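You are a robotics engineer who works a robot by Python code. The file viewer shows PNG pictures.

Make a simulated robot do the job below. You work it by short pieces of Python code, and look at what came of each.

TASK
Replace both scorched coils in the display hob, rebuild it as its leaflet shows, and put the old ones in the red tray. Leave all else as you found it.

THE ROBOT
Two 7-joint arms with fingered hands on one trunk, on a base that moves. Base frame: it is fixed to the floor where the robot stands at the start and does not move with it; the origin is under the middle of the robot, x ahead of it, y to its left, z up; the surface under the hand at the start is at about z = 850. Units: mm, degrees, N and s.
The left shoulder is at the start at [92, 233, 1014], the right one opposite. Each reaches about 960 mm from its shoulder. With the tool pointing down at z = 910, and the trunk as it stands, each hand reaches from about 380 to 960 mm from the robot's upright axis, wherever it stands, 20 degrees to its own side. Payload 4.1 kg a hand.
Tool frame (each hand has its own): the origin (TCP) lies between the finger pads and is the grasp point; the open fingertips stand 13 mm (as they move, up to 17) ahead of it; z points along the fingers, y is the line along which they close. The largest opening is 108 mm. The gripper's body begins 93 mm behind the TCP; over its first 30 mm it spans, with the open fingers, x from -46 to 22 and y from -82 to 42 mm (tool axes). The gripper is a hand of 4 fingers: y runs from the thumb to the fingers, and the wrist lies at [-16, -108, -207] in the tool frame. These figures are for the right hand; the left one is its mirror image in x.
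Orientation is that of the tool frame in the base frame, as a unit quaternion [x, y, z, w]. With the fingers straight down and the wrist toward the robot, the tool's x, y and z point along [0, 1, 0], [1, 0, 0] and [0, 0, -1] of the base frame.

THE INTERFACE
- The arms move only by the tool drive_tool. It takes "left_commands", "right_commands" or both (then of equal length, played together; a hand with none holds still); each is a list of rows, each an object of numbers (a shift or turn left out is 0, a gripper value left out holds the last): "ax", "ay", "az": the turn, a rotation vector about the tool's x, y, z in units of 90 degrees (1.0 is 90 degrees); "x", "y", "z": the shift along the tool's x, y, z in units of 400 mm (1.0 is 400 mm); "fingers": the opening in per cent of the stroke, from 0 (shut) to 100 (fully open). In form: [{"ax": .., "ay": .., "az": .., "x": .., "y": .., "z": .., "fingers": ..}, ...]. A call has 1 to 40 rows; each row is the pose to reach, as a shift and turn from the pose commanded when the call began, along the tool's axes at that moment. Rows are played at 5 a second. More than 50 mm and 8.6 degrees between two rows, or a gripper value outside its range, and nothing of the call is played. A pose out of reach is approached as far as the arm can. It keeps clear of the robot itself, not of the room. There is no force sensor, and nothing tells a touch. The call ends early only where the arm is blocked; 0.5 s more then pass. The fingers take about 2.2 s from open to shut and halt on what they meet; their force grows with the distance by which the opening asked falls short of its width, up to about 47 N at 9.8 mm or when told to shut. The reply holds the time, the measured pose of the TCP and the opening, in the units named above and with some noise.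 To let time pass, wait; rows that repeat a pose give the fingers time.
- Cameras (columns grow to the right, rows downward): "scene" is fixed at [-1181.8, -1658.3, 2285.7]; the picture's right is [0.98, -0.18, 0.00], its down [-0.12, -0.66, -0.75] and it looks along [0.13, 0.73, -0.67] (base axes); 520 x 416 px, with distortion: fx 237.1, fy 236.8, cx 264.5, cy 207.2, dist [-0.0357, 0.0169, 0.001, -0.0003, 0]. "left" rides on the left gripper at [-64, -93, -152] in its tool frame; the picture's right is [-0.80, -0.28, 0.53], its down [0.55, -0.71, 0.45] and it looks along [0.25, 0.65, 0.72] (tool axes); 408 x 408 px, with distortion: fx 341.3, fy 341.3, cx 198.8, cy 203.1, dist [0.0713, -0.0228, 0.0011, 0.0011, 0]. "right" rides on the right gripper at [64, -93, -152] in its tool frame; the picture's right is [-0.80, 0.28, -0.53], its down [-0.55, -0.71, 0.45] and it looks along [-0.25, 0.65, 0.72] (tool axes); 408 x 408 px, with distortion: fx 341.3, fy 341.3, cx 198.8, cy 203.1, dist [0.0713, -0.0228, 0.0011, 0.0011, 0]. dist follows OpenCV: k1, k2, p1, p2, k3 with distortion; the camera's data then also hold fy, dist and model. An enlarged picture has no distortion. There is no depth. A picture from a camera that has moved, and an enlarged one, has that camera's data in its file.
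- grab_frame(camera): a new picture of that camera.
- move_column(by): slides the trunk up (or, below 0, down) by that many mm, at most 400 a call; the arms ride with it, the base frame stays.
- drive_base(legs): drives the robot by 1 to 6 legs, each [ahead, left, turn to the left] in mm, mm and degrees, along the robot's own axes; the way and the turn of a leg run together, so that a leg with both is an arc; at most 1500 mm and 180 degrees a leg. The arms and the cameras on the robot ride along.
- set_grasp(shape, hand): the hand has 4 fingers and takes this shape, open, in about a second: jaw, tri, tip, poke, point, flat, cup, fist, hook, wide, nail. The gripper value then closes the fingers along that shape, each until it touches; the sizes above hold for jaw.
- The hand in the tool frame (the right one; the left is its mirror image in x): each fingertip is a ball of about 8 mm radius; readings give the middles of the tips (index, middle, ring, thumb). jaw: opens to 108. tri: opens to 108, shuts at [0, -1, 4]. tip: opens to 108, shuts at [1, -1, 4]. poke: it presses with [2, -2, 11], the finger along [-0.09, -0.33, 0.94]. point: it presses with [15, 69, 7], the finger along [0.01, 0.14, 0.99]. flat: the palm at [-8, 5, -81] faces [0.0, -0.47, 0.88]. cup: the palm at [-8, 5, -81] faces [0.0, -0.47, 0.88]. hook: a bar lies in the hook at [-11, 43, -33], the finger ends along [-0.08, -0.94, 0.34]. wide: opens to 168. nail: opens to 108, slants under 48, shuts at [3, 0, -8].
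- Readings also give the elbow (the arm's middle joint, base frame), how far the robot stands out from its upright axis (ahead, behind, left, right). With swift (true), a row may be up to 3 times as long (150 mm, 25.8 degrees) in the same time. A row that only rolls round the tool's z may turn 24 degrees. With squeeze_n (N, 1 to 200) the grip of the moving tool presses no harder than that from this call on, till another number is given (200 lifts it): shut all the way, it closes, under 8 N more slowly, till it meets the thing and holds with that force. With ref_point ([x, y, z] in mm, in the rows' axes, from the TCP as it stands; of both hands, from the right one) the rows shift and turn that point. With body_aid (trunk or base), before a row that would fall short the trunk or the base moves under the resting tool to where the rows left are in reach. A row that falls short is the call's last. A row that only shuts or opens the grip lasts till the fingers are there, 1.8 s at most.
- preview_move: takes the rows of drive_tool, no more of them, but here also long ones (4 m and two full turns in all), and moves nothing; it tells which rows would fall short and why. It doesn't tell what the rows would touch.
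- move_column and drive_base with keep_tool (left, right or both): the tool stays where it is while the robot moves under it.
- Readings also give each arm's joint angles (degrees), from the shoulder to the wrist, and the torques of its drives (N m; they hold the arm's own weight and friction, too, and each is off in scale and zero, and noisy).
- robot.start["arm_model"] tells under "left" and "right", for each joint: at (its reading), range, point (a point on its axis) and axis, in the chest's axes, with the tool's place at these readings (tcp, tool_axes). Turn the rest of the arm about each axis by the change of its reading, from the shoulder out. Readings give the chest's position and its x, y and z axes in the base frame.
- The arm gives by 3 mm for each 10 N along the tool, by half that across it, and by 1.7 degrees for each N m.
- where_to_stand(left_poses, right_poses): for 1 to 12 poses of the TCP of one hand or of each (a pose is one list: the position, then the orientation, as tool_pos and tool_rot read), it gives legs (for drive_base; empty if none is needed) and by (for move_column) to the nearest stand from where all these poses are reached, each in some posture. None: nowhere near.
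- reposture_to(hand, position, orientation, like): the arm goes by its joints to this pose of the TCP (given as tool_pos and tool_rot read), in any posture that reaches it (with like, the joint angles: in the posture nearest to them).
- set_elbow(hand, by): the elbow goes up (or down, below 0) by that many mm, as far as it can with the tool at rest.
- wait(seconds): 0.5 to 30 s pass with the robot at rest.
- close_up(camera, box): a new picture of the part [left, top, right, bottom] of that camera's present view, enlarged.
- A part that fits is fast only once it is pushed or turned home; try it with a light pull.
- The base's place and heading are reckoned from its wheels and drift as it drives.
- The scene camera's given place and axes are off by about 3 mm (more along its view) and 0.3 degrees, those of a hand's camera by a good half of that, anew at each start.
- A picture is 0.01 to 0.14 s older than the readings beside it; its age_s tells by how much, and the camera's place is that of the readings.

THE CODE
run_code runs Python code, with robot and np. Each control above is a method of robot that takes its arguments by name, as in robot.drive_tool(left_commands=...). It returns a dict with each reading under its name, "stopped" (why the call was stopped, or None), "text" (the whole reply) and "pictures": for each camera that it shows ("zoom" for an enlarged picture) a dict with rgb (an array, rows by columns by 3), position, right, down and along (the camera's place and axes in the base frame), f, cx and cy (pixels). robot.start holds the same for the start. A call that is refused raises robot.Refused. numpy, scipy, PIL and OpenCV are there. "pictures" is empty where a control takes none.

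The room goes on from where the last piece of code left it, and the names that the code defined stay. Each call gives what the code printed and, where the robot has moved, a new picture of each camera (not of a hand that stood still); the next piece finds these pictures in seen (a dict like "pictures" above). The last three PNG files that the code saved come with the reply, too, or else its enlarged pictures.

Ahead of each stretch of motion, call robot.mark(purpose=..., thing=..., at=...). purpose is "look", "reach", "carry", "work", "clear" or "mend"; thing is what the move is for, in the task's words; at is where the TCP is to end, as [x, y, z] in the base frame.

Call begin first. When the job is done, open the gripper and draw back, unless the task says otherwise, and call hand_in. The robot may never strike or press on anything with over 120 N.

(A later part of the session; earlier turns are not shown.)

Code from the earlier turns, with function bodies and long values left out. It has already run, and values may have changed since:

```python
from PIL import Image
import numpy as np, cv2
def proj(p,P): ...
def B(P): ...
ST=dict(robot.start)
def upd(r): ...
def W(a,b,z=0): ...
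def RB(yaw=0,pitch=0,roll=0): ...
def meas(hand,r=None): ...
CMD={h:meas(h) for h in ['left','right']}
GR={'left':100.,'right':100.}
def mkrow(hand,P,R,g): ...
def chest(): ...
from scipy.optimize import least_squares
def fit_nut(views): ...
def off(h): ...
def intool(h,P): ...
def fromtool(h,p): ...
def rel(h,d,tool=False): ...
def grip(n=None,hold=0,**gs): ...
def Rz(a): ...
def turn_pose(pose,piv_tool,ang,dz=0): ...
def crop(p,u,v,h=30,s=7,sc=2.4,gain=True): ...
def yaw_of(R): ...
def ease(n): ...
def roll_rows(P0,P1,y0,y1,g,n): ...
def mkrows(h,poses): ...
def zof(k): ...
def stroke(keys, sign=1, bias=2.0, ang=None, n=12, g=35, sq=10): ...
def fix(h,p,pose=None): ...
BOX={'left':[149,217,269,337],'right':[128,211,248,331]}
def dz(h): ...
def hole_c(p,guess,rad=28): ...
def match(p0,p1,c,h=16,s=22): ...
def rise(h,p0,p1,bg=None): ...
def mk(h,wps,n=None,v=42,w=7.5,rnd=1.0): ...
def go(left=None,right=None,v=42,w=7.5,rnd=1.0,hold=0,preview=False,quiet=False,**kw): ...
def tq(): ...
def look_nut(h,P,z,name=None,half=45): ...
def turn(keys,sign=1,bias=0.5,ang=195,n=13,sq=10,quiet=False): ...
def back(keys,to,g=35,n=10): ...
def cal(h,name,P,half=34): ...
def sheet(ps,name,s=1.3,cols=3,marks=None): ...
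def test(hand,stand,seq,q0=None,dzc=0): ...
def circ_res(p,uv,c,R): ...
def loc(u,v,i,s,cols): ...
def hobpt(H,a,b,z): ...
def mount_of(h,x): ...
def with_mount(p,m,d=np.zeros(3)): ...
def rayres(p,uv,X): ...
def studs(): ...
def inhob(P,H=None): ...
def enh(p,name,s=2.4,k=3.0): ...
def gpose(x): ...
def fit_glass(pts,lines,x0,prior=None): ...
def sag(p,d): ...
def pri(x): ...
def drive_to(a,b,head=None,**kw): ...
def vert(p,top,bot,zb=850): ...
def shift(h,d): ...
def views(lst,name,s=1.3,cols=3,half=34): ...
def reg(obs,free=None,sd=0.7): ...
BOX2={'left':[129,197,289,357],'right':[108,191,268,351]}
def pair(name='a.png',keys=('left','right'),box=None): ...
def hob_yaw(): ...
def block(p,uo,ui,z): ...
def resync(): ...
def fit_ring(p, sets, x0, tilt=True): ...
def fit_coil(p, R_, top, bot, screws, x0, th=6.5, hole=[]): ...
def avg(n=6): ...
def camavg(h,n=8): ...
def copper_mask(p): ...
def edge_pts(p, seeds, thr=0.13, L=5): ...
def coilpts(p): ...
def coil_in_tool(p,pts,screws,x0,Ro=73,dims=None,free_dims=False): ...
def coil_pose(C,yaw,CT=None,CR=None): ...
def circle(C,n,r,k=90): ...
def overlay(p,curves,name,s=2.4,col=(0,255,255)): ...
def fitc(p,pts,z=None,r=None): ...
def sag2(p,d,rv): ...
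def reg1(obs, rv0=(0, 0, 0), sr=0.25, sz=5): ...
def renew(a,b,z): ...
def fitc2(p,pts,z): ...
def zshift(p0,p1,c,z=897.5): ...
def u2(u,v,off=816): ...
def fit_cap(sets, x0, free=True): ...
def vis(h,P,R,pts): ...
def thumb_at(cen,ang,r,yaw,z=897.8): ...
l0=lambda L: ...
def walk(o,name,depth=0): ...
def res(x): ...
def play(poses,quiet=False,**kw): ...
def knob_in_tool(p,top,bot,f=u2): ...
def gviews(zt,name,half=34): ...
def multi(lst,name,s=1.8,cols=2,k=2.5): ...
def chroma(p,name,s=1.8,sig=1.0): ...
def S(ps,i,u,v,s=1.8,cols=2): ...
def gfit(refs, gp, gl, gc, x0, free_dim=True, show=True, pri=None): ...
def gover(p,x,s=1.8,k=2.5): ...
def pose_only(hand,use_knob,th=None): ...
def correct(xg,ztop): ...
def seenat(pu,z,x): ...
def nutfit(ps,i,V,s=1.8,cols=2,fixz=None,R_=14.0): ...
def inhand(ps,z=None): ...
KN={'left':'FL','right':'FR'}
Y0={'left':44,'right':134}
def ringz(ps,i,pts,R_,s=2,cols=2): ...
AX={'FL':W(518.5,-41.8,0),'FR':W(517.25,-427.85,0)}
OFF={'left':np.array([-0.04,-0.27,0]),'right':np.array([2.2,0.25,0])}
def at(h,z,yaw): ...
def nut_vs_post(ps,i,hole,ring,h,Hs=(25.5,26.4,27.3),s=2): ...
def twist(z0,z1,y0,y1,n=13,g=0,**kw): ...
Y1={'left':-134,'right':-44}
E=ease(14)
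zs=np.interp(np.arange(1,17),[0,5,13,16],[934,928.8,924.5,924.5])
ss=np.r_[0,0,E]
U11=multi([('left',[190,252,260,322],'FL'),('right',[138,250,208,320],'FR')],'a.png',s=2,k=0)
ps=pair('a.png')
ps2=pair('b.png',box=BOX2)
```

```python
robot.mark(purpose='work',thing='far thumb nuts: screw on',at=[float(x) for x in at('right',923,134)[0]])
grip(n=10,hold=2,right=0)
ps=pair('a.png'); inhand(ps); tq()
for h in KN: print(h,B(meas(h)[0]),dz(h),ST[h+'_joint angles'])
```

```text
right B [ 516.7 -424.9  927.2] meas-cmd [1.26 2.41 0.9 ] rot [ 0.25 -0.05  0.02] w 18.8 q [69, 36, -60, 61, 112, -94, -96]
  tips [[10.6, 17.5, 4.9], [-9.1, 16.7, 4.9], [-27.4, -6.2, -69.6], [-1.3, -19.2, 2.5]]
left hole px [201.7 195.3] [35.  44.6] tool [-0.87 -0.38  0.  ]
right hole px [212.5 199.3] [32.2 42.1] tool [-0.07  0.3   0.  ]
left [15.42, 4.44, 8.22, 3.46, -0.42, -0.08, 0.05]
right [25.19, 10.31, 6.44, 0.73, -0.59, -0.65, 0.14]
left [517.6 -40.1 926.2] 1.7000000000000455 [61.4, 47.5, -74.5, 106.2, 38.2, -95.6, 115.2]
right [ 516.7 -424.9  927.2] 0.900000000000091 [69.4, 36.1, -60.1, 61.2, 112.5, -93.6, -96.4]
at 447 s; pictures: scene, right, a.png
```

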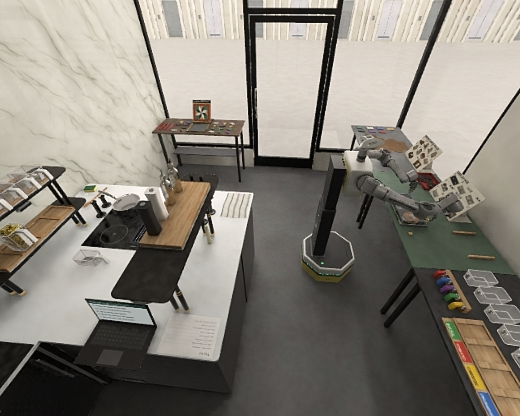

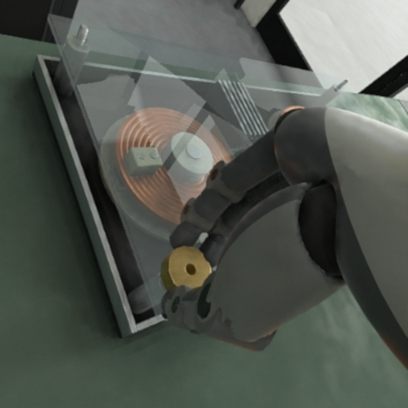

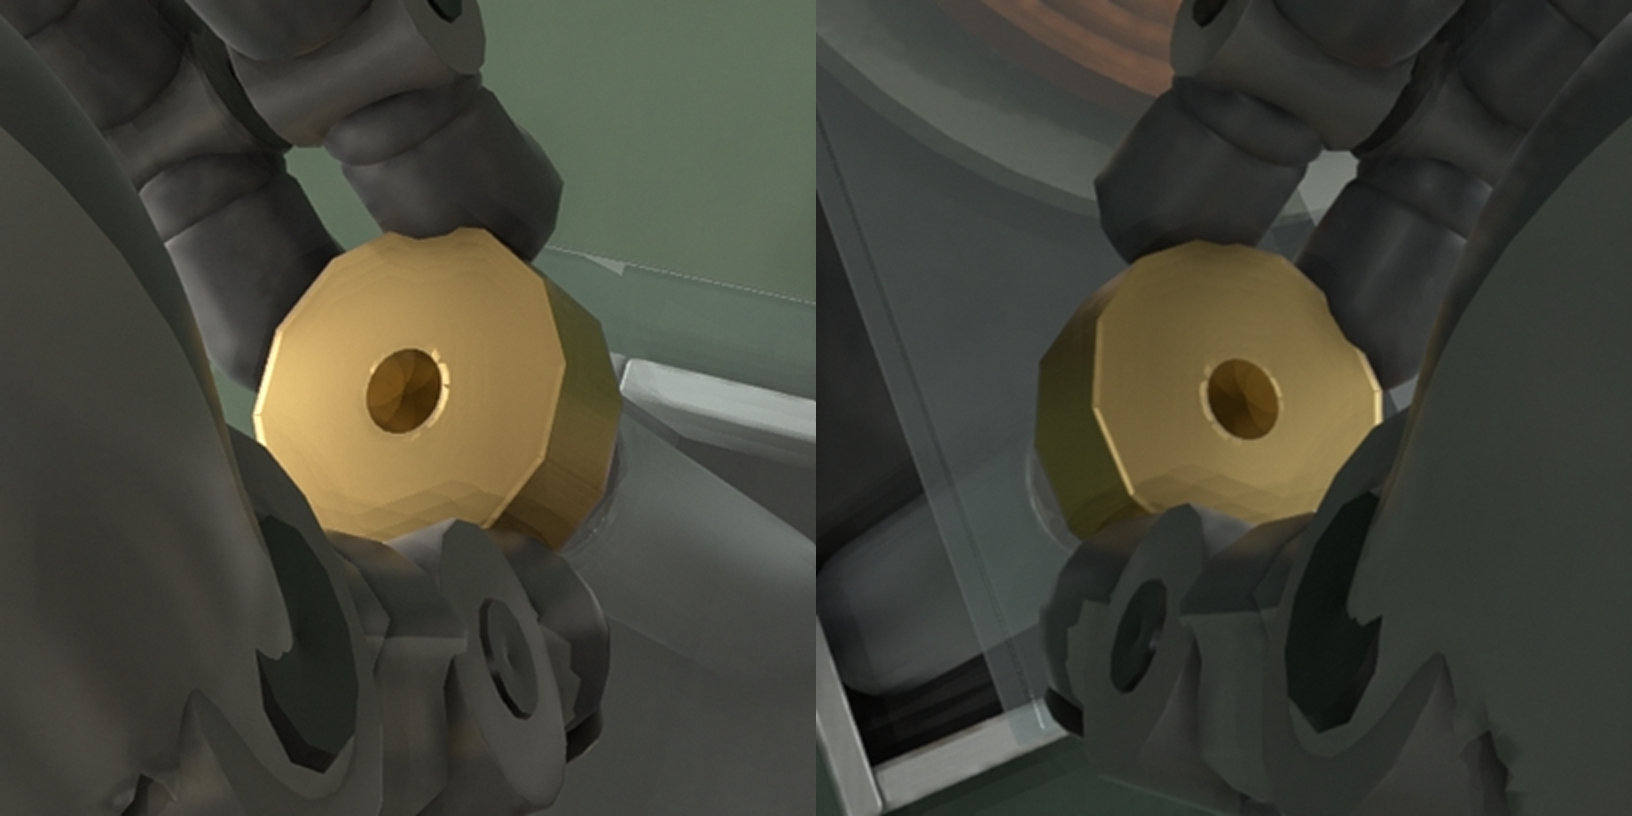

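```python
Z={'left':924.5,'right':926.3}
twist(Z,{'left':923.4,'right':923.6},Y0,Y1,n=14)
ps=pair('a.png'); inhand(ps); tq()
for h in KN: print(h,B(meas(h)[0]),dz(h),ST[h+'_fingertips'])
NT={'FL':178,'FR':178}
```

```text
left B [516.4 -43.1 925.8] meas-cmd [-2.27 -0.61  2.4 ] rot [-1.31  0.47 -0.63] w 16.9 q [74, 40, -72, 57, 122, -92, -106]
right B [ 515.7 -426.7  924.6] meas-cmd [-0.37  1.7   1.  ] rot [ 0.17 -0.19 -0.56] w 17.2 q [54, 35, -61, 102, 29, -108, 109]
left hole px [201.8 203.5] [37.7 50.2] tool [-0.43 -1.62  0.  ]
right hole px [199.2 208.6] [56.2 63.7] tool [ 1.52 -2.45  0.  ]
left [18.36, 6.24, 4.82, 0.5, -0.02, -1.72, 0.13]
right [20.06, 6.7, 6.8, 1.04, -1.66, -0.5, 0.05]
left [516.4 -43.1 925.8] 2.3999999999999773 [[-9.2, 13.6, 4.7], [8.7, 14.2, 3.8], [26.9, -4.6, -71.2], [1.2, -21.1, 2.7]]
right [ 515.7 -426.7  924.6] 1.0 [[9.4, 16.1, 4.8], [-9.5, 15.5, 4.1], [-27.3, -4.4, -72.0], [-1.3, -19.2, 2.5]]
at 450 s; pictures: scene, right, left, a.png
```

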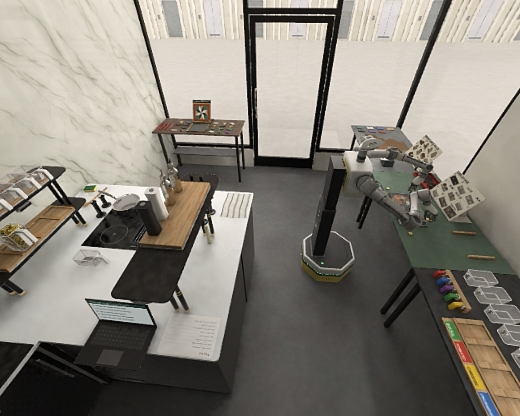

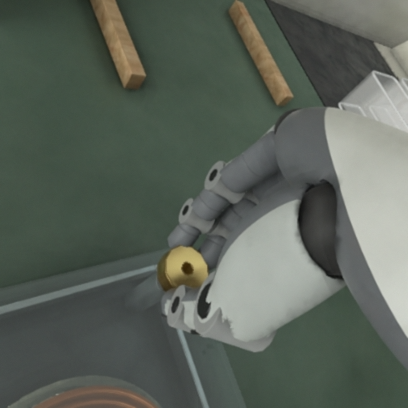

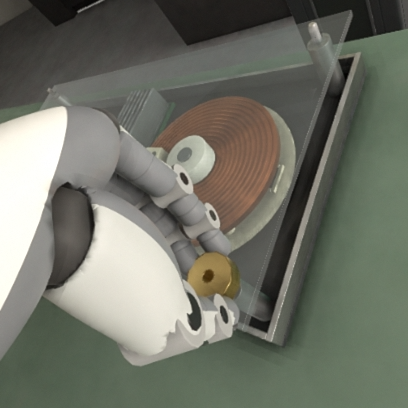

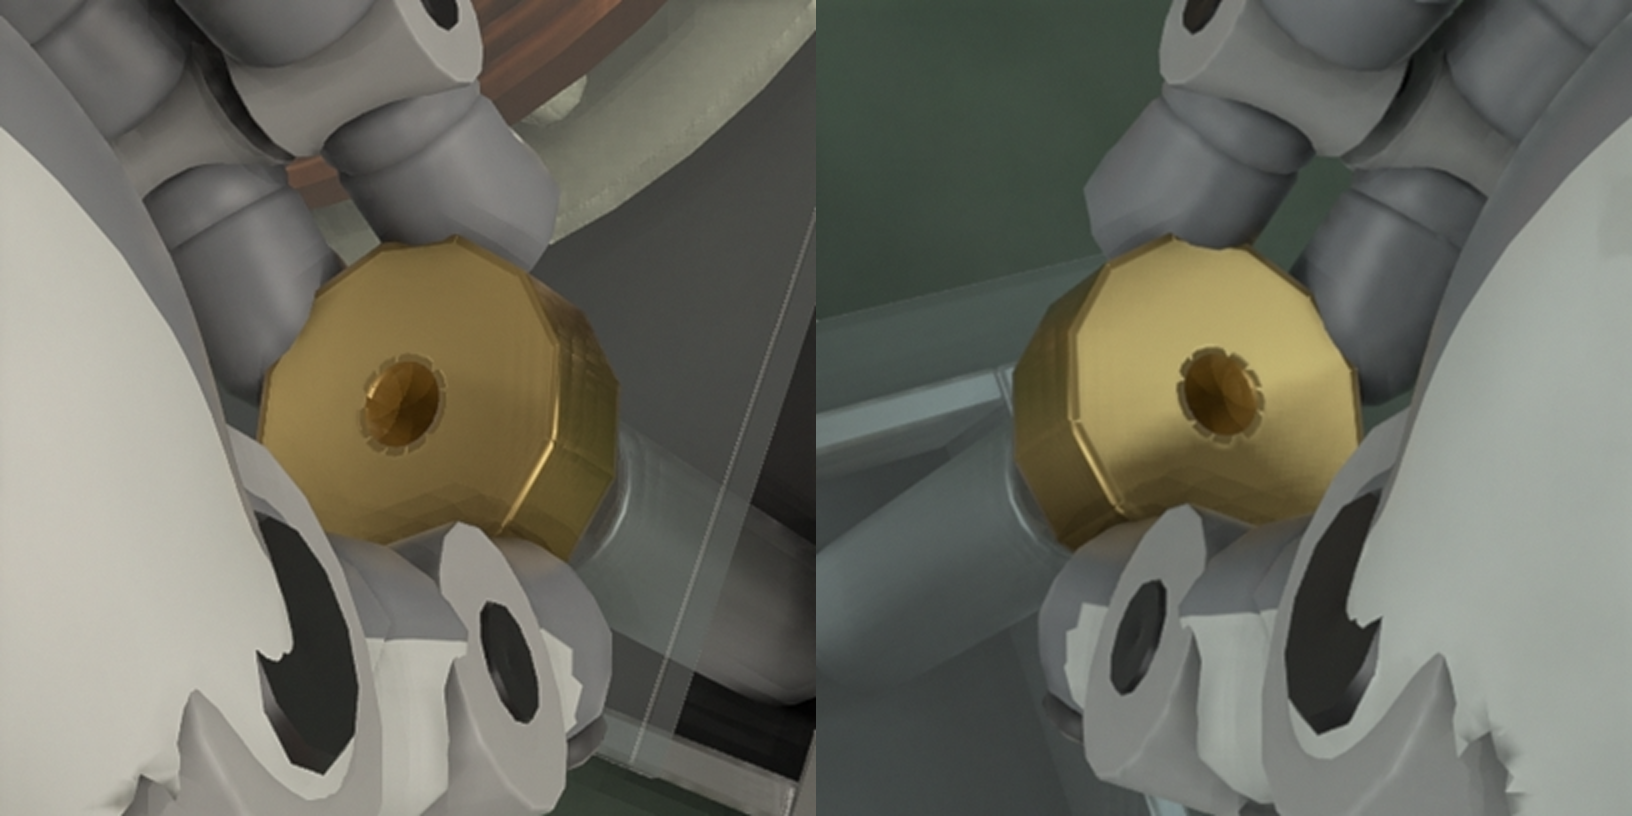

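```python
Z={'left':924.6,'right':925.0}
play({h:[(*at(h,Z[h],Y1[h]),35)]*2 for h in KN})
pa=pair('a.png'); inhand(pa); tq()
twist(Z,{'left':925.6,'right':925.8},Y1,Y0,n=10,g=35)
pb=pair('b.png'); inhand(pb); tq()
```

```text
left B [516.5 -41.3 925.2] meas-cmd [-1.77  1.09  0.6 ] rot [-0.7   0.39 -0.28] w 36.0 q [74, 40, -72, 57, 122, -92, -106]
right B [ 516.1 -426.8  924.7] meas-cmd [ 0.03  1.5  -0.3 ] rot [ 0.03 -0.11 -0.09] w 39.2 q [54, 35, -61, 102, 29, -108, 109]
left hole px [195.1 199.4] [27.7 44.2] tool [ 0.4  -0.38  0.  ]
right hole px [200.2 200. ] [33.2 42.4] tool [ 1.87 -1.01  0.  ]
left [20.51, 5.92, 7.21, 1.47, 0.11, -0.17, 0.0]
right [20.78, 6.27, 7.92, 2.48, -1.69, -0.34, 0.06]
left B [516.8 -40.7 928. ] meas-cmd [-1.8   1.25  2.4 ] rot [-0.98 -0.09 -0.23] w 35.9 q [63, 48, -77, 107, 40, -95, 117]
right B [ 516.6 -427.   927.8] meas-cmd [0.66 0.41 2.  ] rot [ 0.39 -0.13 -0.23] w 39.3 q [70, 37, -62, 62, 114, -92, -97]
left hole px [196.8 193.2] [35.  44.1] tool [-0.23  0.39  0.  ]
right hole px [216.3 201.2] [31.8 41.8] tool [-0.81  0.37  0.  ]
left [17.94, 4.34, 8.88, 3.17, -1.11, -0.43, 0.01]
right [25.6, 7.99, 6.8, 0.59, -0.33, -0.32, 0.08]
at 454 s; pictures: scene, right, left, a.png, b.png
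```

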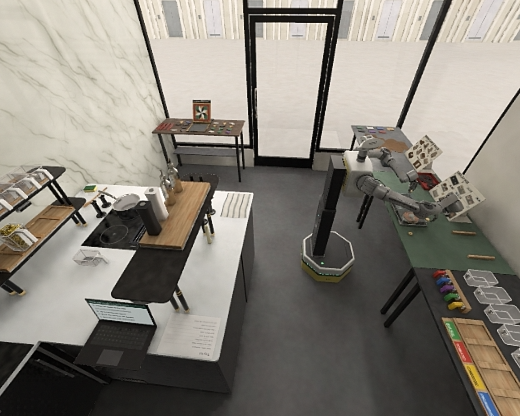

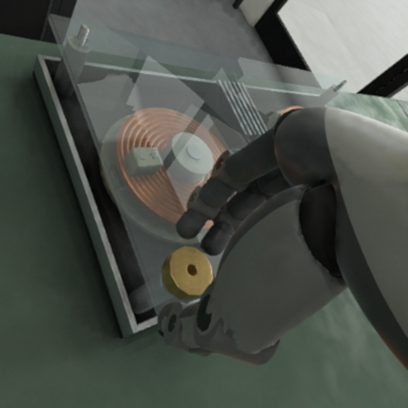

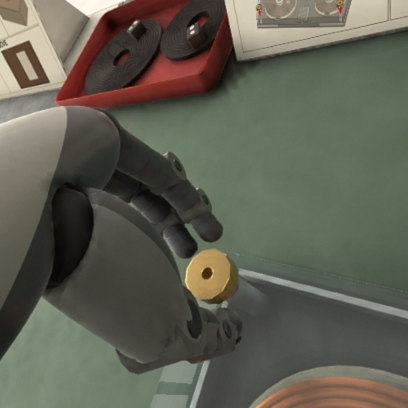

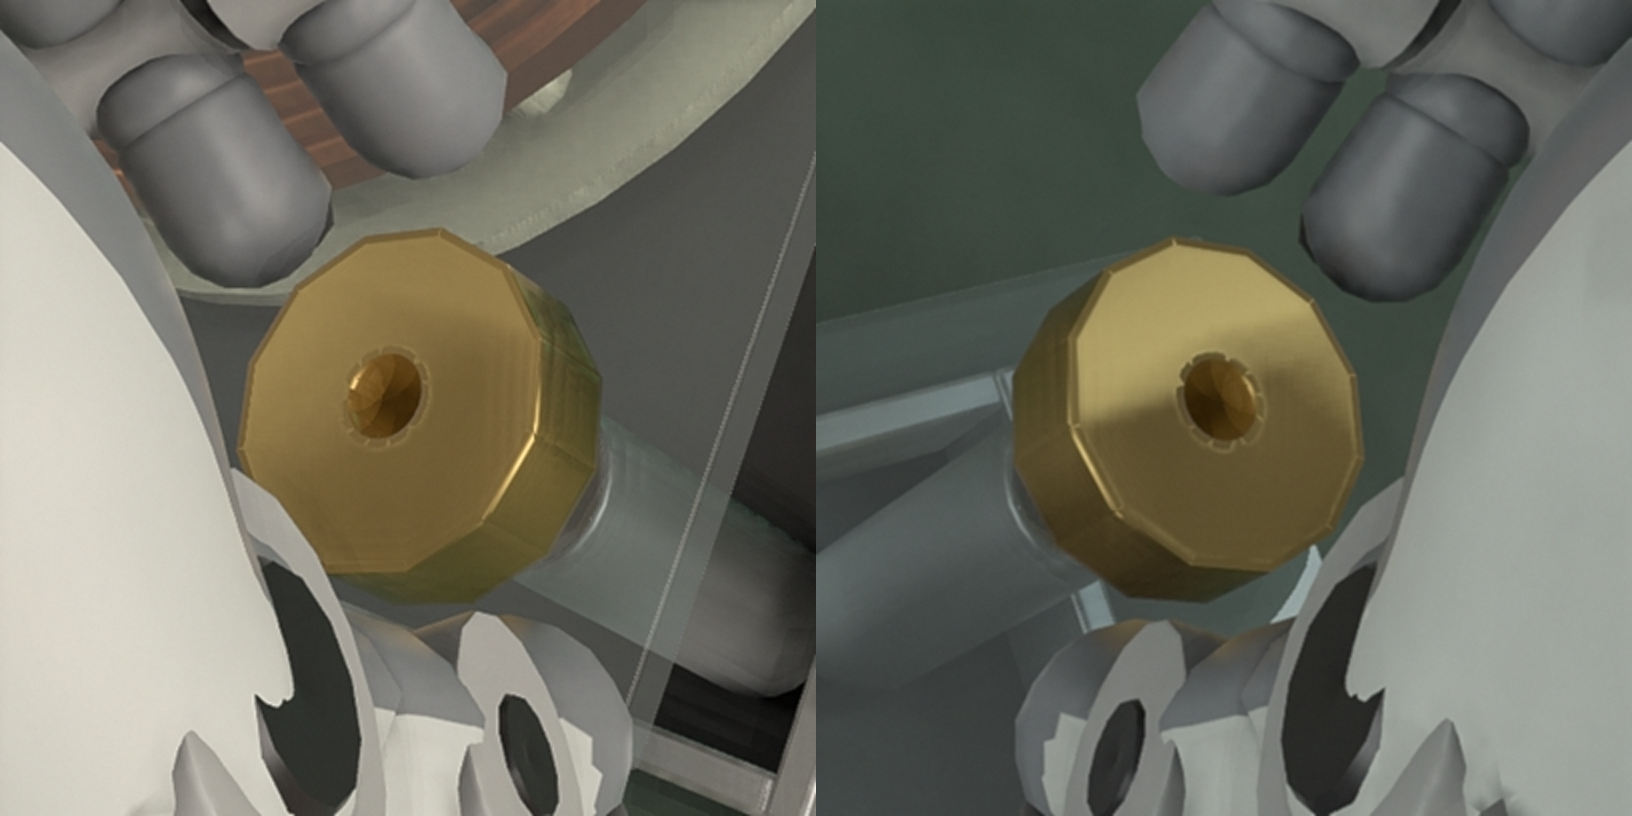

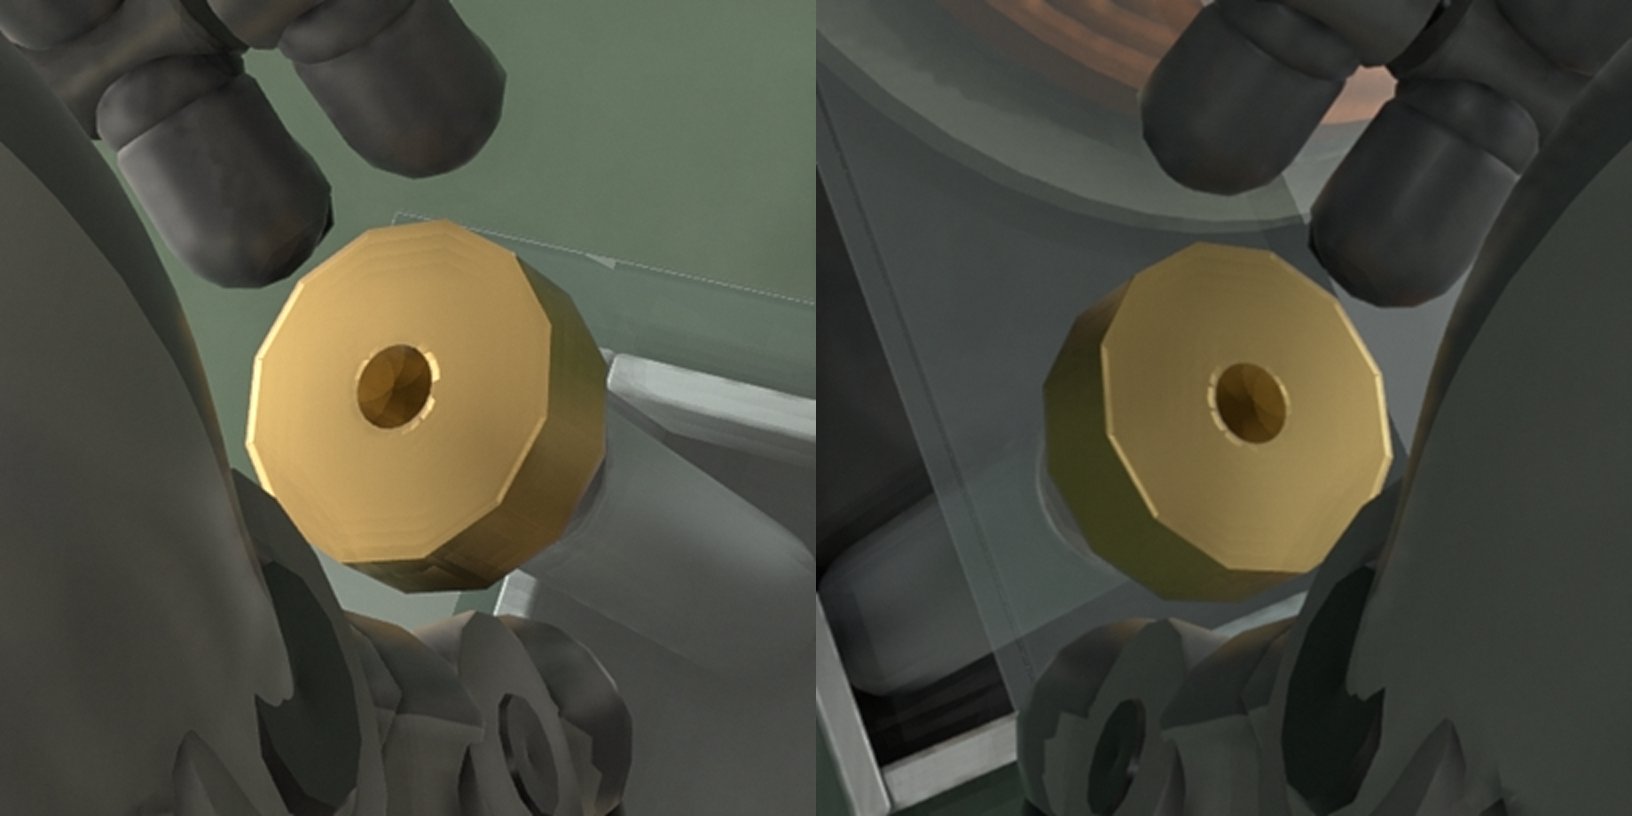

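```python
from scipy.spatial import ConvexHull
def nut_mask(p):
    im=cv2.GaussianBlur(p['rgb'].astype(np.float32),(0,0),0.7)
    r,g,b=im[...,0],im[...,1],im[...,2]
    s=(np.minimum(r,g*1.3)-b)/(np.maximum(r,g)+8)
    return s
def sil(p,x,R_=14.0,H_=13.3,ch=0.45):
    P,R=p['pose']; a=x[3]+np.arange(12)*np.pi/6
    pts=[]
    for rr,zz in ((R_-ch,0),(R_,ch),(R_,H_-ch),(R_-ch,H_)):
        pts.append(np.c_[x[0]+rr*np.cos(a),x[1]+rr*np.sin(a),np.full(12,x[2]+zz)])
    T=np.vstack(pts); uv=proj(p,P+T@R.T); hull=ConvexHull(uv); return uv[hull.vertices],hull.equations
def nut3(p,x0=None,draw=None):
    s=nut_mask(p); m=(s>0.30).astype(np.uint8); m=cv2.morphologyEx(m,cv2.MORPH_OPEN,np.ones((3,3),np.uint8))
    n,lab=cv2.connectedComponents(m); l=np.bincount(lab[170:240,170:240][lab[170:240,170:240]>0].ravel()).argmax()
    c=max(cv2.findContours((lab==l).astype(np.uint8),cv2.RETR_EXTERNAL,cv2.CHAIN_APPROX_NONE)[0],key=len)[:,0,:].astype(float)
    best=None
    for a0 in np.radians([0,8,15,22]):
        def res(x):
            _,eq=sil(p,x); return (c@eq[:,:2].T+eq[:,2]).max(1)+0.5
        r_=least_squares(res,[0,0,0,a0] if x0 is None else [*x0,a0],loss='cauchy',f_scale=0.6)
        if best is None or r_.cost<best.cost: best=r_
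    x=best.x.copy(); 
    if draw is not None:
        im=cv2.resize(p['rgb'],None,fx=2,fy=2,interpolation=cv2.INTER_CUBIC); uv,_=sil(p,x); cv2.polylines(im,[np.round((uv*2+0.5)*16).astype(np.int32)],True,(255,0,255),1,cv2.LINE_AA,4); draw.append(im)
    x[3]=np.degrees(x[3])%30
    return x,float(np.mean(np.abs(best.fun)<1))
def nuts(ps,name=None,lab=''):
    d=[] if name else None; out={}
    for h,p in ps.items():
        x,q=nut3(p,draw=d); out[h]=x; P,R=p['pose']; print(lab,h,'tool xyz',x[:3].round(2),'ang',x[3].round(1),'inl',round(q,2),'B',B(P+R@x[:3]))
    if name: Image.fromarray(np.hstack(d)).save(name)
    return out
nuts(ps,None,'Y1 gripped'); nuts(pa,'a.png','Y1 open'); nuts(pb,'b.png','Y0 open');
# first open picture of the right hand (BOX2) for the start height
nuts(ps2,None,'start');
```

```text
Y1 gripped left tool xyz [ 4.74  8.36 14.1 ] ang 11.4 inl 0.35 B [516.  -51.2 909.3]
Y1 gripped right tool xyz [-3.09  9.1  13.28] ang 21.6 inl 0.38 B [ 520.8 -436.9  910.3]
Y1 open left tool xyz [4.02 4.67 6.2 ] ang 11.5 inl 0.57 B [518.1 -48.1 918.4]
Y1 open right tool xyz [-1.83  4.52  7.35] ang 20.0 inl 0.58 B [ 518.4 -432.8  917.7]
Y0 open left tool xyz [3.07 5.13 6.12] ang 11.9 inl 0.56 B [520.4 -35.7 919.5]
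Y0 open right tool xyz [-4.87  6.9   8.92] ang 17.9 inl 0.5 B [ 514.8 -419.2  916.9]
start left tool xyz [ 3.36  7.29 10.1 ] ang 22.2 inl 0.36 B [521.8 -34.  914.4]
start right tool xyz [-3.83  6.11  7.33] ang 27.3 inl 0.5 B [ 514.6 -420.5  919. ]
at 454 s; pictures: a.png, b.png
```

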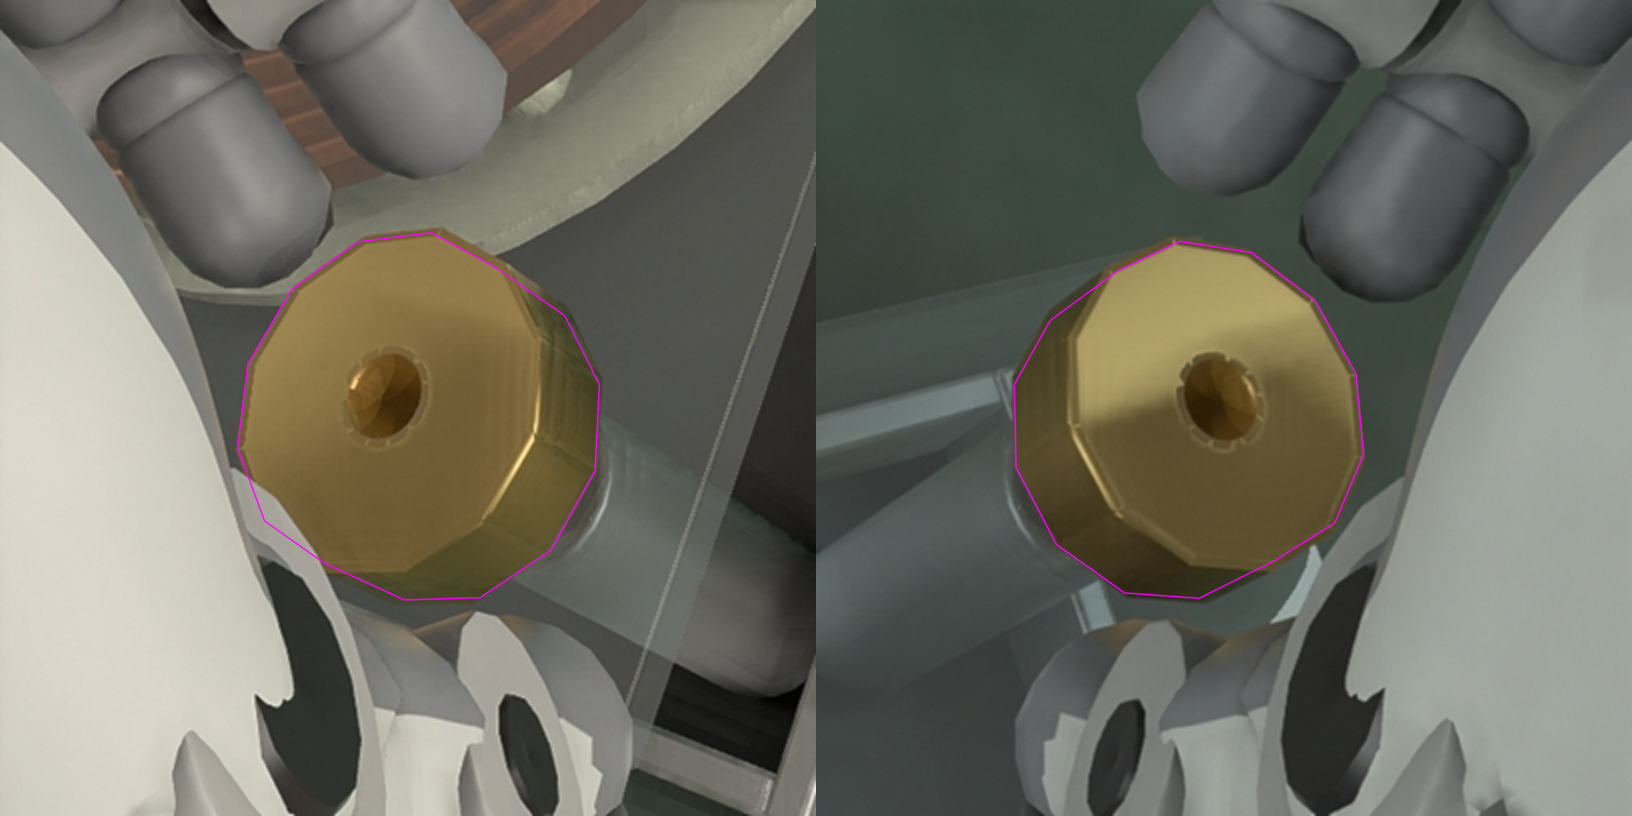

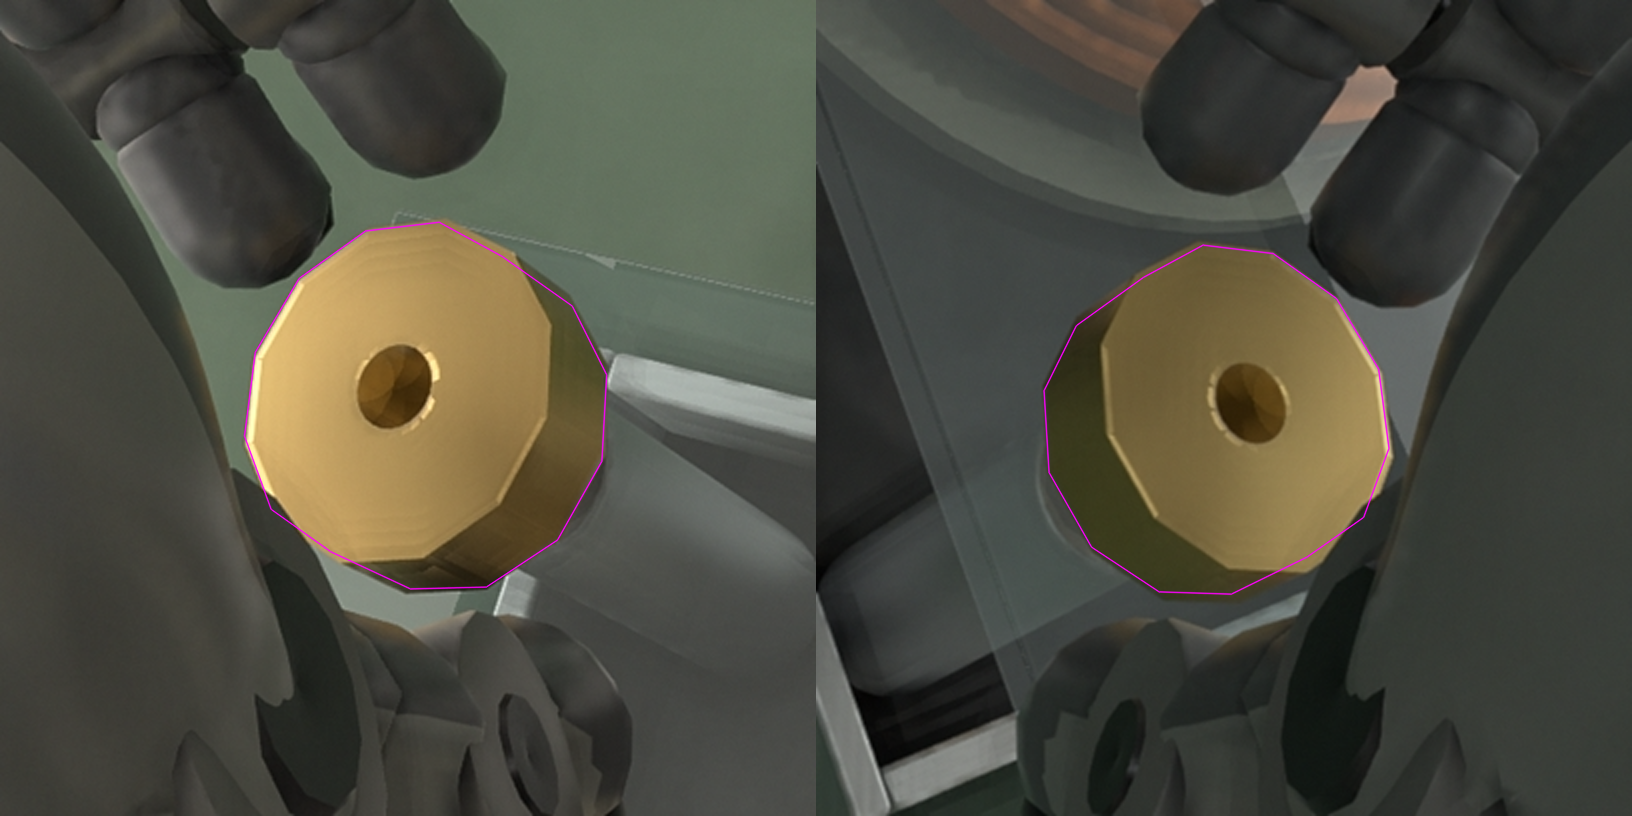

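```python
from scipy.ndimage import map_coordinates
def edge_pts(p,x,H_,w=4.0):
    im=cv2.GaussianBlur(p['rgb'].astype(np.float32),(0,0),0.6); s=nut_mask(p)
    uv,_=sil(p,x,H_=H_); c=uv.mean(0); out=[]
    for a,b in zip(uv,np.roll(uv,-1,0)):
        L=np.linalg.norm(b-a)
        if L<12: continue
        t=(b-a)/L; n=np.array([t[1],-t[0]]); n*=np.sign(n@(a-c))
        for d in np.arange(4,L-3.9,2.5):
            q=a+t*d; ks=np.arange(-w,w+.01,0.25); Q=q+ks[:,None]*n
            v=map_coordinates(s,[Q[:,1],Q[:,0]],order=1)
            vi,vo=v[:4].mean(),v[-4:].mean()
            if vi-vo<0.15: continue
            col=np.stack([map_coordinates(im[...,k],[Q[:,1],Q[:,0]],order=1) for k in range(3)],1)
            ch=(col[:,0]+col[:,1])/2-col[:,2]; gr=-np.gradient(v); k=gr.argmax()
            if 2<k<len(ks)-3:
                ww=np.maximum(gr[max(0,k-4):k+5],0)**2; out.append(q+n*(ww@ks[max(0,k-4):k+5])/ww.sum())
    return np.array(out)
def nut3(p,H_=None,draw=None):
    s=nut_mask(p); m=(s>0.25).astype(np.uint8); m=cv2.morphologyEx(m,cv2.MORPH_OPEN,np.ones((3,3),np.uint8))
    n,lab=cv2.connectedComponents(m); l=np.bincount(lab[170:240,170:240][lab[170:240,170:240]>0].ravel()).argmax()
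    c=max(cv2.findContours((lab==l).astype(np.uint8),cv2.RETR_EXTERNAL,cv2.CHAIN_APPROX_NONE)[0],key=len)[:,0,:].astype(float)
    best=None
    for a0 in np.radians([0,8,15,22]):
        def res(x):
            _,eq=sil(p,[x[0],x[1],0,x[2]],H_=H_ or 10.5); return (c@eq[:,:2].T+eq[:,2]).max(1)+0.5
        r_=least_squares(res,[0,0,a0],loss='cauchy',f_scale=1.0)
        if best is None or r_.cost<best.cost: best=r_
    x=np.array([best.x[0],best.x[1],0,best.x[2],H_ or 10.5])
    for it in range(3):
        E=edge_pts(p,x,x[4])
        def res(x):
            _,eq=sil(p,x,H_=H_ or x[4]); return (E@eq[:,:2].T+eq[:,2]).max(1)
        r_=least_squares(res,x,loss='cauchy',f_scale=0.5); x=r_.x
    if draw is not None:
        im=cv2.resize(p['rgb'],None,fx=2,fy=2,interpolation=cv2.INTER_CUBIC); uv,_=sil(p,x,H_=H_ or x[4]); cv2.polylines(im,[np.round((uv*2+0.5)*16).astype(np.int32)],True,(255,0,255),1,cv2.LINE_AA,4); draw.append(im)
    x=x.copy(); x[3]=np.degrees(x[3])%30
    return x,float(np.median(np.abs(r_.fun)))
HN=None
def nuts(ps,name=None,lab=''):
    d=[] if name else None; out={}
    for h,p in ps.items():
        x,q=nut3(p,HN,draw=d); out[h]=x; P,R=p['pose']; print(lab,h,'tool xyz',x[:3].round(2),'ang',x[3].round(1),'H',x[4].round(2),'med',round(q,2),'B',B(P+R@x[:3]))
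    if name: Image.fromarray(np.hstack(d)).save(name)
    return out
nuts(ps,None,'Y1 gripped'); nuts(pa,'a.png','Y1 open'); nuts(pb,'b.png','Y0 open');nuts(ps2,None,'start');
```

```text
Y1 gripped left tool xyz [-1.22 -2.65 -2.27] ang 11.8 H 9.68 med 0.42 B [519.5 -39.2 925.7]
Y1 gripped right tool xyz [ 1.71 -0.38 -0.42] ang 20.5 H 10.59 med 0.45 B [ 517.4 -426.8  924. ]
Y1 open left tool xyz [ 0.54 -0.22 -0.99] ang 12.2 H 10.45 med 0.29 B [519.  -42.1 925.6]
Y1 open right tool xyz [ 1.27 -0.15  0.4 ] ang 20.5 H 10.91 med 0.24 B [ 517.2 -427.3  924.6]
Y0 open left tool xyz [0.81 1.89 1.19] ang 10.5 H 11.5 med 0.25 B [519.6 -39.6 924.4]
Y0 open right tool xyz [-1.03  0.7  -0.21] ang 18.1 H 10.53 med 0.22 B [ 516.3 -426.4  926. ]
start left tool xyz [-0.55 -0.11 -1.09] ang 22.5 H 11.43 med 0.19 B [519.1 -42.  925.6]
start right tool xyz [ 0.19 -0.02 -1.77] ang 26.4 H 10.39 med 0.22 B [ 515.9 -427.7  928.1]
at 454 s; pictures: a.png, b.png
```

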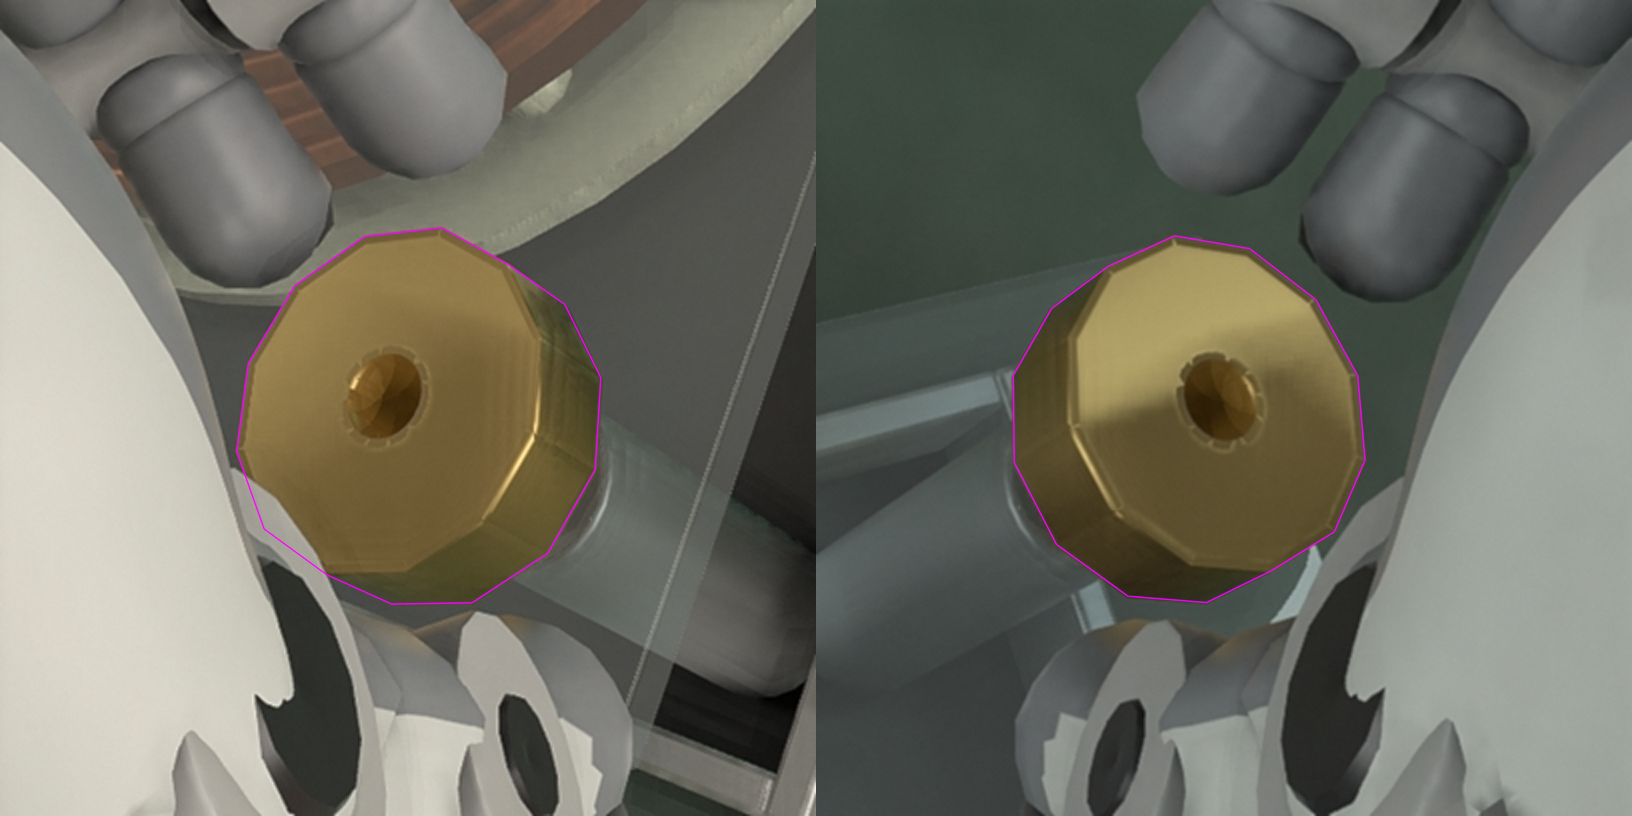

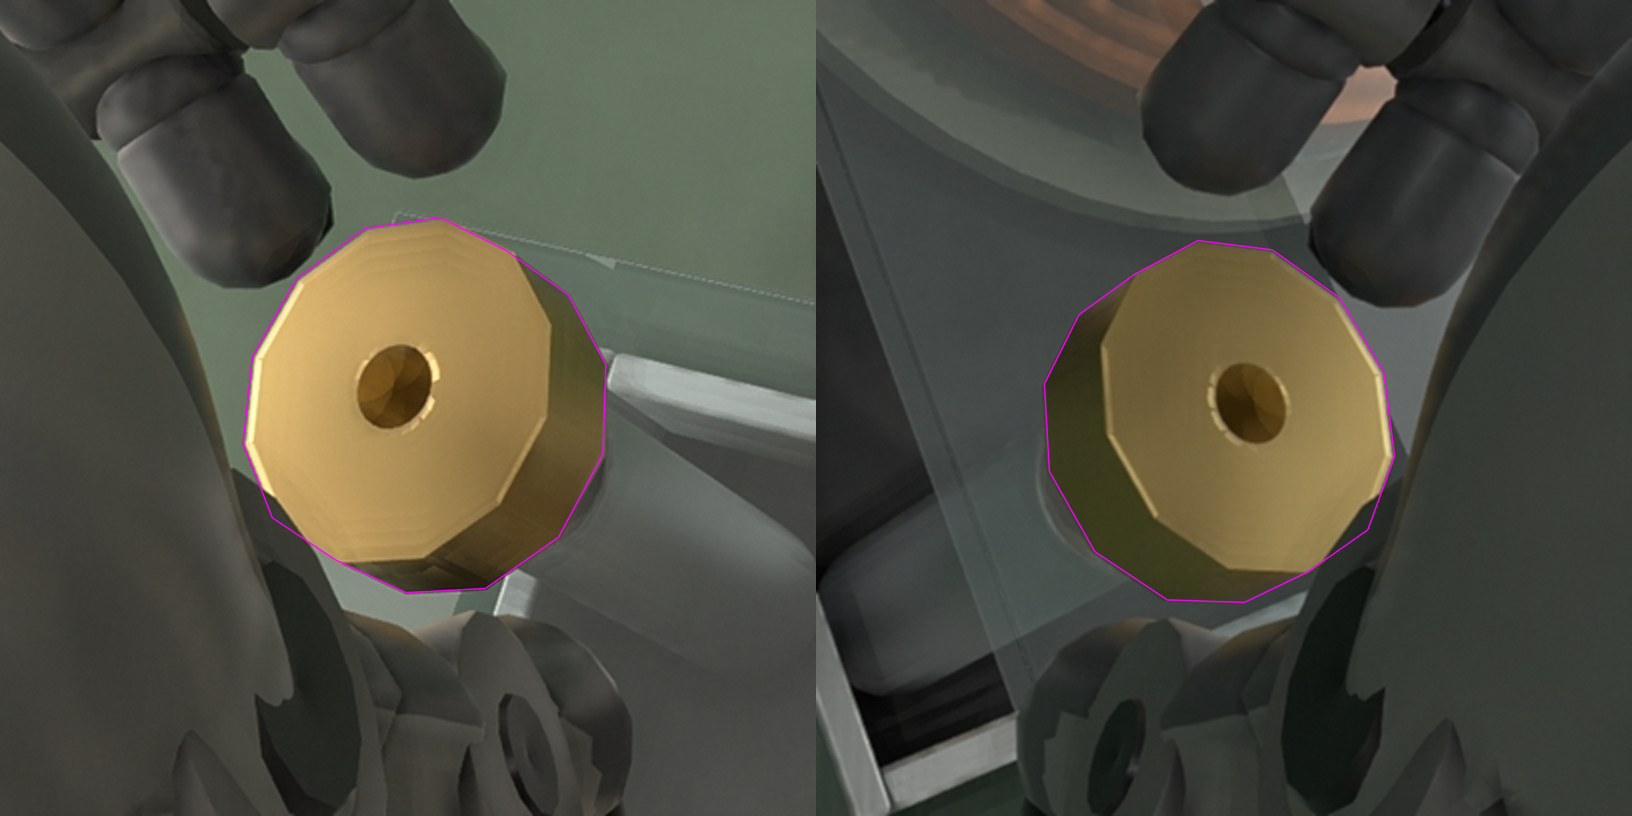

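```python
HN=10.8
a_=nuts(pa,None,'Y1'); b_=nuts(pb,None,'Y0')
E0={};E1={}
for h in KN:
    E0[h]=CMD[h][0]+RB(Y0[h])@b_[h][:3]*0.8
    E1[h]=at(h,Z[h],Y1[h])[0]+RB(Y1[h])@a_[h][:3]*0.8
    print(h,B(E0[h]),B(E1[h]))
def sweep(A,Bp,ya,yb,n,g,hs):
    return {h:[(A[h]+(Bp[h]-A[h])*s_,RB(ya[h]+(yb[h]-ya[h])*s_),g) for s_ in ease(n)] for h in hs}
def shut(hs,sq=10):
    upd(robot.drive_tool(**{h+'_commands':[mkrow(h,*CMD[h],0)] for h in hs},squeeze_n=sq))
    for h in hs: GR[h]=0.
```

```text
Y1 left tool xyz [ 0.81  0.18 -0.49] ang 12.2 H 10.8 med 0.35 B [518.9 -42.6 925.1]
Y1 right tool xyz [ 1.37 -0.31  0.18] ang 20.4 H 10.8 med 0.23 B [ 517.2 -427.1  924.8]
Y0 left tool xyz [ 0.13  0.87 -0.23] ang 10.4 H 10.8 med 0.37 B [519.4 -40.8 925.8]
Y0 right tool xyz [-1.3   1.1   0.34] ang 18.0 H 10.8 med 0.22 B [ 516.2 -425.9  925.5]
left [519.2 -40.9 925.8] [518.9 -42.5 925. ]
right [ 516.2 -426.2  925.5] [ 517.1 -427.3  924.9]
at 454 s; pictures: none, as the robot has not moved
```

```python
HS=['left','right']
DZ=np.array([0,0,1.])
def cw(hs,first=False,load=0.8,sq=10,n=13,pitch=0.5,pic=True):
    # hands stand open at Y0 round their nuts: shut, turn clockwise by the stroke
    if first: play({h:[(E0[h],RB(Y0[h]),28)] for h in hs},quiet=True)
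    shut(hs,sq)
    for h in hs: E1[h]=E1[h]-DZ*pitch; NT[KN[h]]+=Y0[h]-Y1[h]
    play(sweep({h:CMD[h][0] for h in hs},{h:E1[h]-DZ*load for h in hs},Y0,Y1,n,0,hs),quiet=True)
    ps=pair('a.png' if pic else None,keys=hs); o=nuts(ps,None,'held')
    for h in hs: print('  ',KN[h],NT[KN[h]],'dz',round(dz(h),1),'j7',ST[h+'_joint torques'][6],'yaw err',round(yaw_of(meas(h)[1])-Y1[h],1),ST[h+'_fingertips'][:2],ST[h+'_fingertips'][3])
    return o
def wind(hs,pitch=0.5,g=35,n=10,pic=True):
    play({h:[(E1[h],RB(Y1[h]),g)]*2 for h in hs},quiet=True)
    a_=nuts(pair(None,keys=hs),None,'Y1  ')
    for h in hs: E0[h]=E0[h]-DZ*pitch
    play(sweep(E1,E0,Y1,Y0,n,g,hs),quiet=True)
    pb=pair('b.png' if pic else None,keys=hs); b_=nuts(pb,None,'Y0  '); HIST.append((dict(NT),pb))
    for h in hs:
        E1[h]=E1[h]+RB(Y1[h])@a_[h][:3]*0.5; E0[h]=E0[h]+RB(Y0[h])@b_[h][:3]*0.5
    return a_,b_
HIST=[(dict(NT),pb)]
cw(HS,first=True); wind(HS);
```

```text
held left tool xyz [-0.39  0.75  1.29] ang 7.5 H 10.8 med 0.32 B [518.  -42.7 922.4]
held right tool xyz [ 0.35  0.54 -0.84] ang 20.0 H 10.8 med 0.33 B [ 517.7 -427.5  924.4]
   FL 356 dz 2.0 j7 -0.13 yaw err -0.2 [[-9.7, 15.4, 4.1], [10.7, 15.4, 3.2]] [0.7, -19.4, 2.6]
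   FR 356 dz 1.7 j7 -0.05 yaw err -0.1 [[8.2, 16.8, 4.2], [-10.0, 16.0, 3.6]] [-0.5, -18.5, 3.5]
Y1   left tool xyz [-0.1  0.4  0.4] ang 7.9 H 10.8 med 0.3 B [518.5 -42.7 924.1]
Y1   right tool xyz [-0.09 -0.2  -0.22] ang 20.0 H 10.8 med 0.23 B [ 516.9 -427.3  924.6]
Y0   left tool xyz [-1.24 -0.06  0.54] ang 6.5 H 10.8 med 0.24 B [520.1 -41.9 924.7]
Y0   right tool xyz [-0.6  -0.33 -0.25] ang 17.7 H 10.8 med 0.19 B [ 516.9 -426.1  925.3]
at 465 s; pictures: scene, a.png, b.png
```

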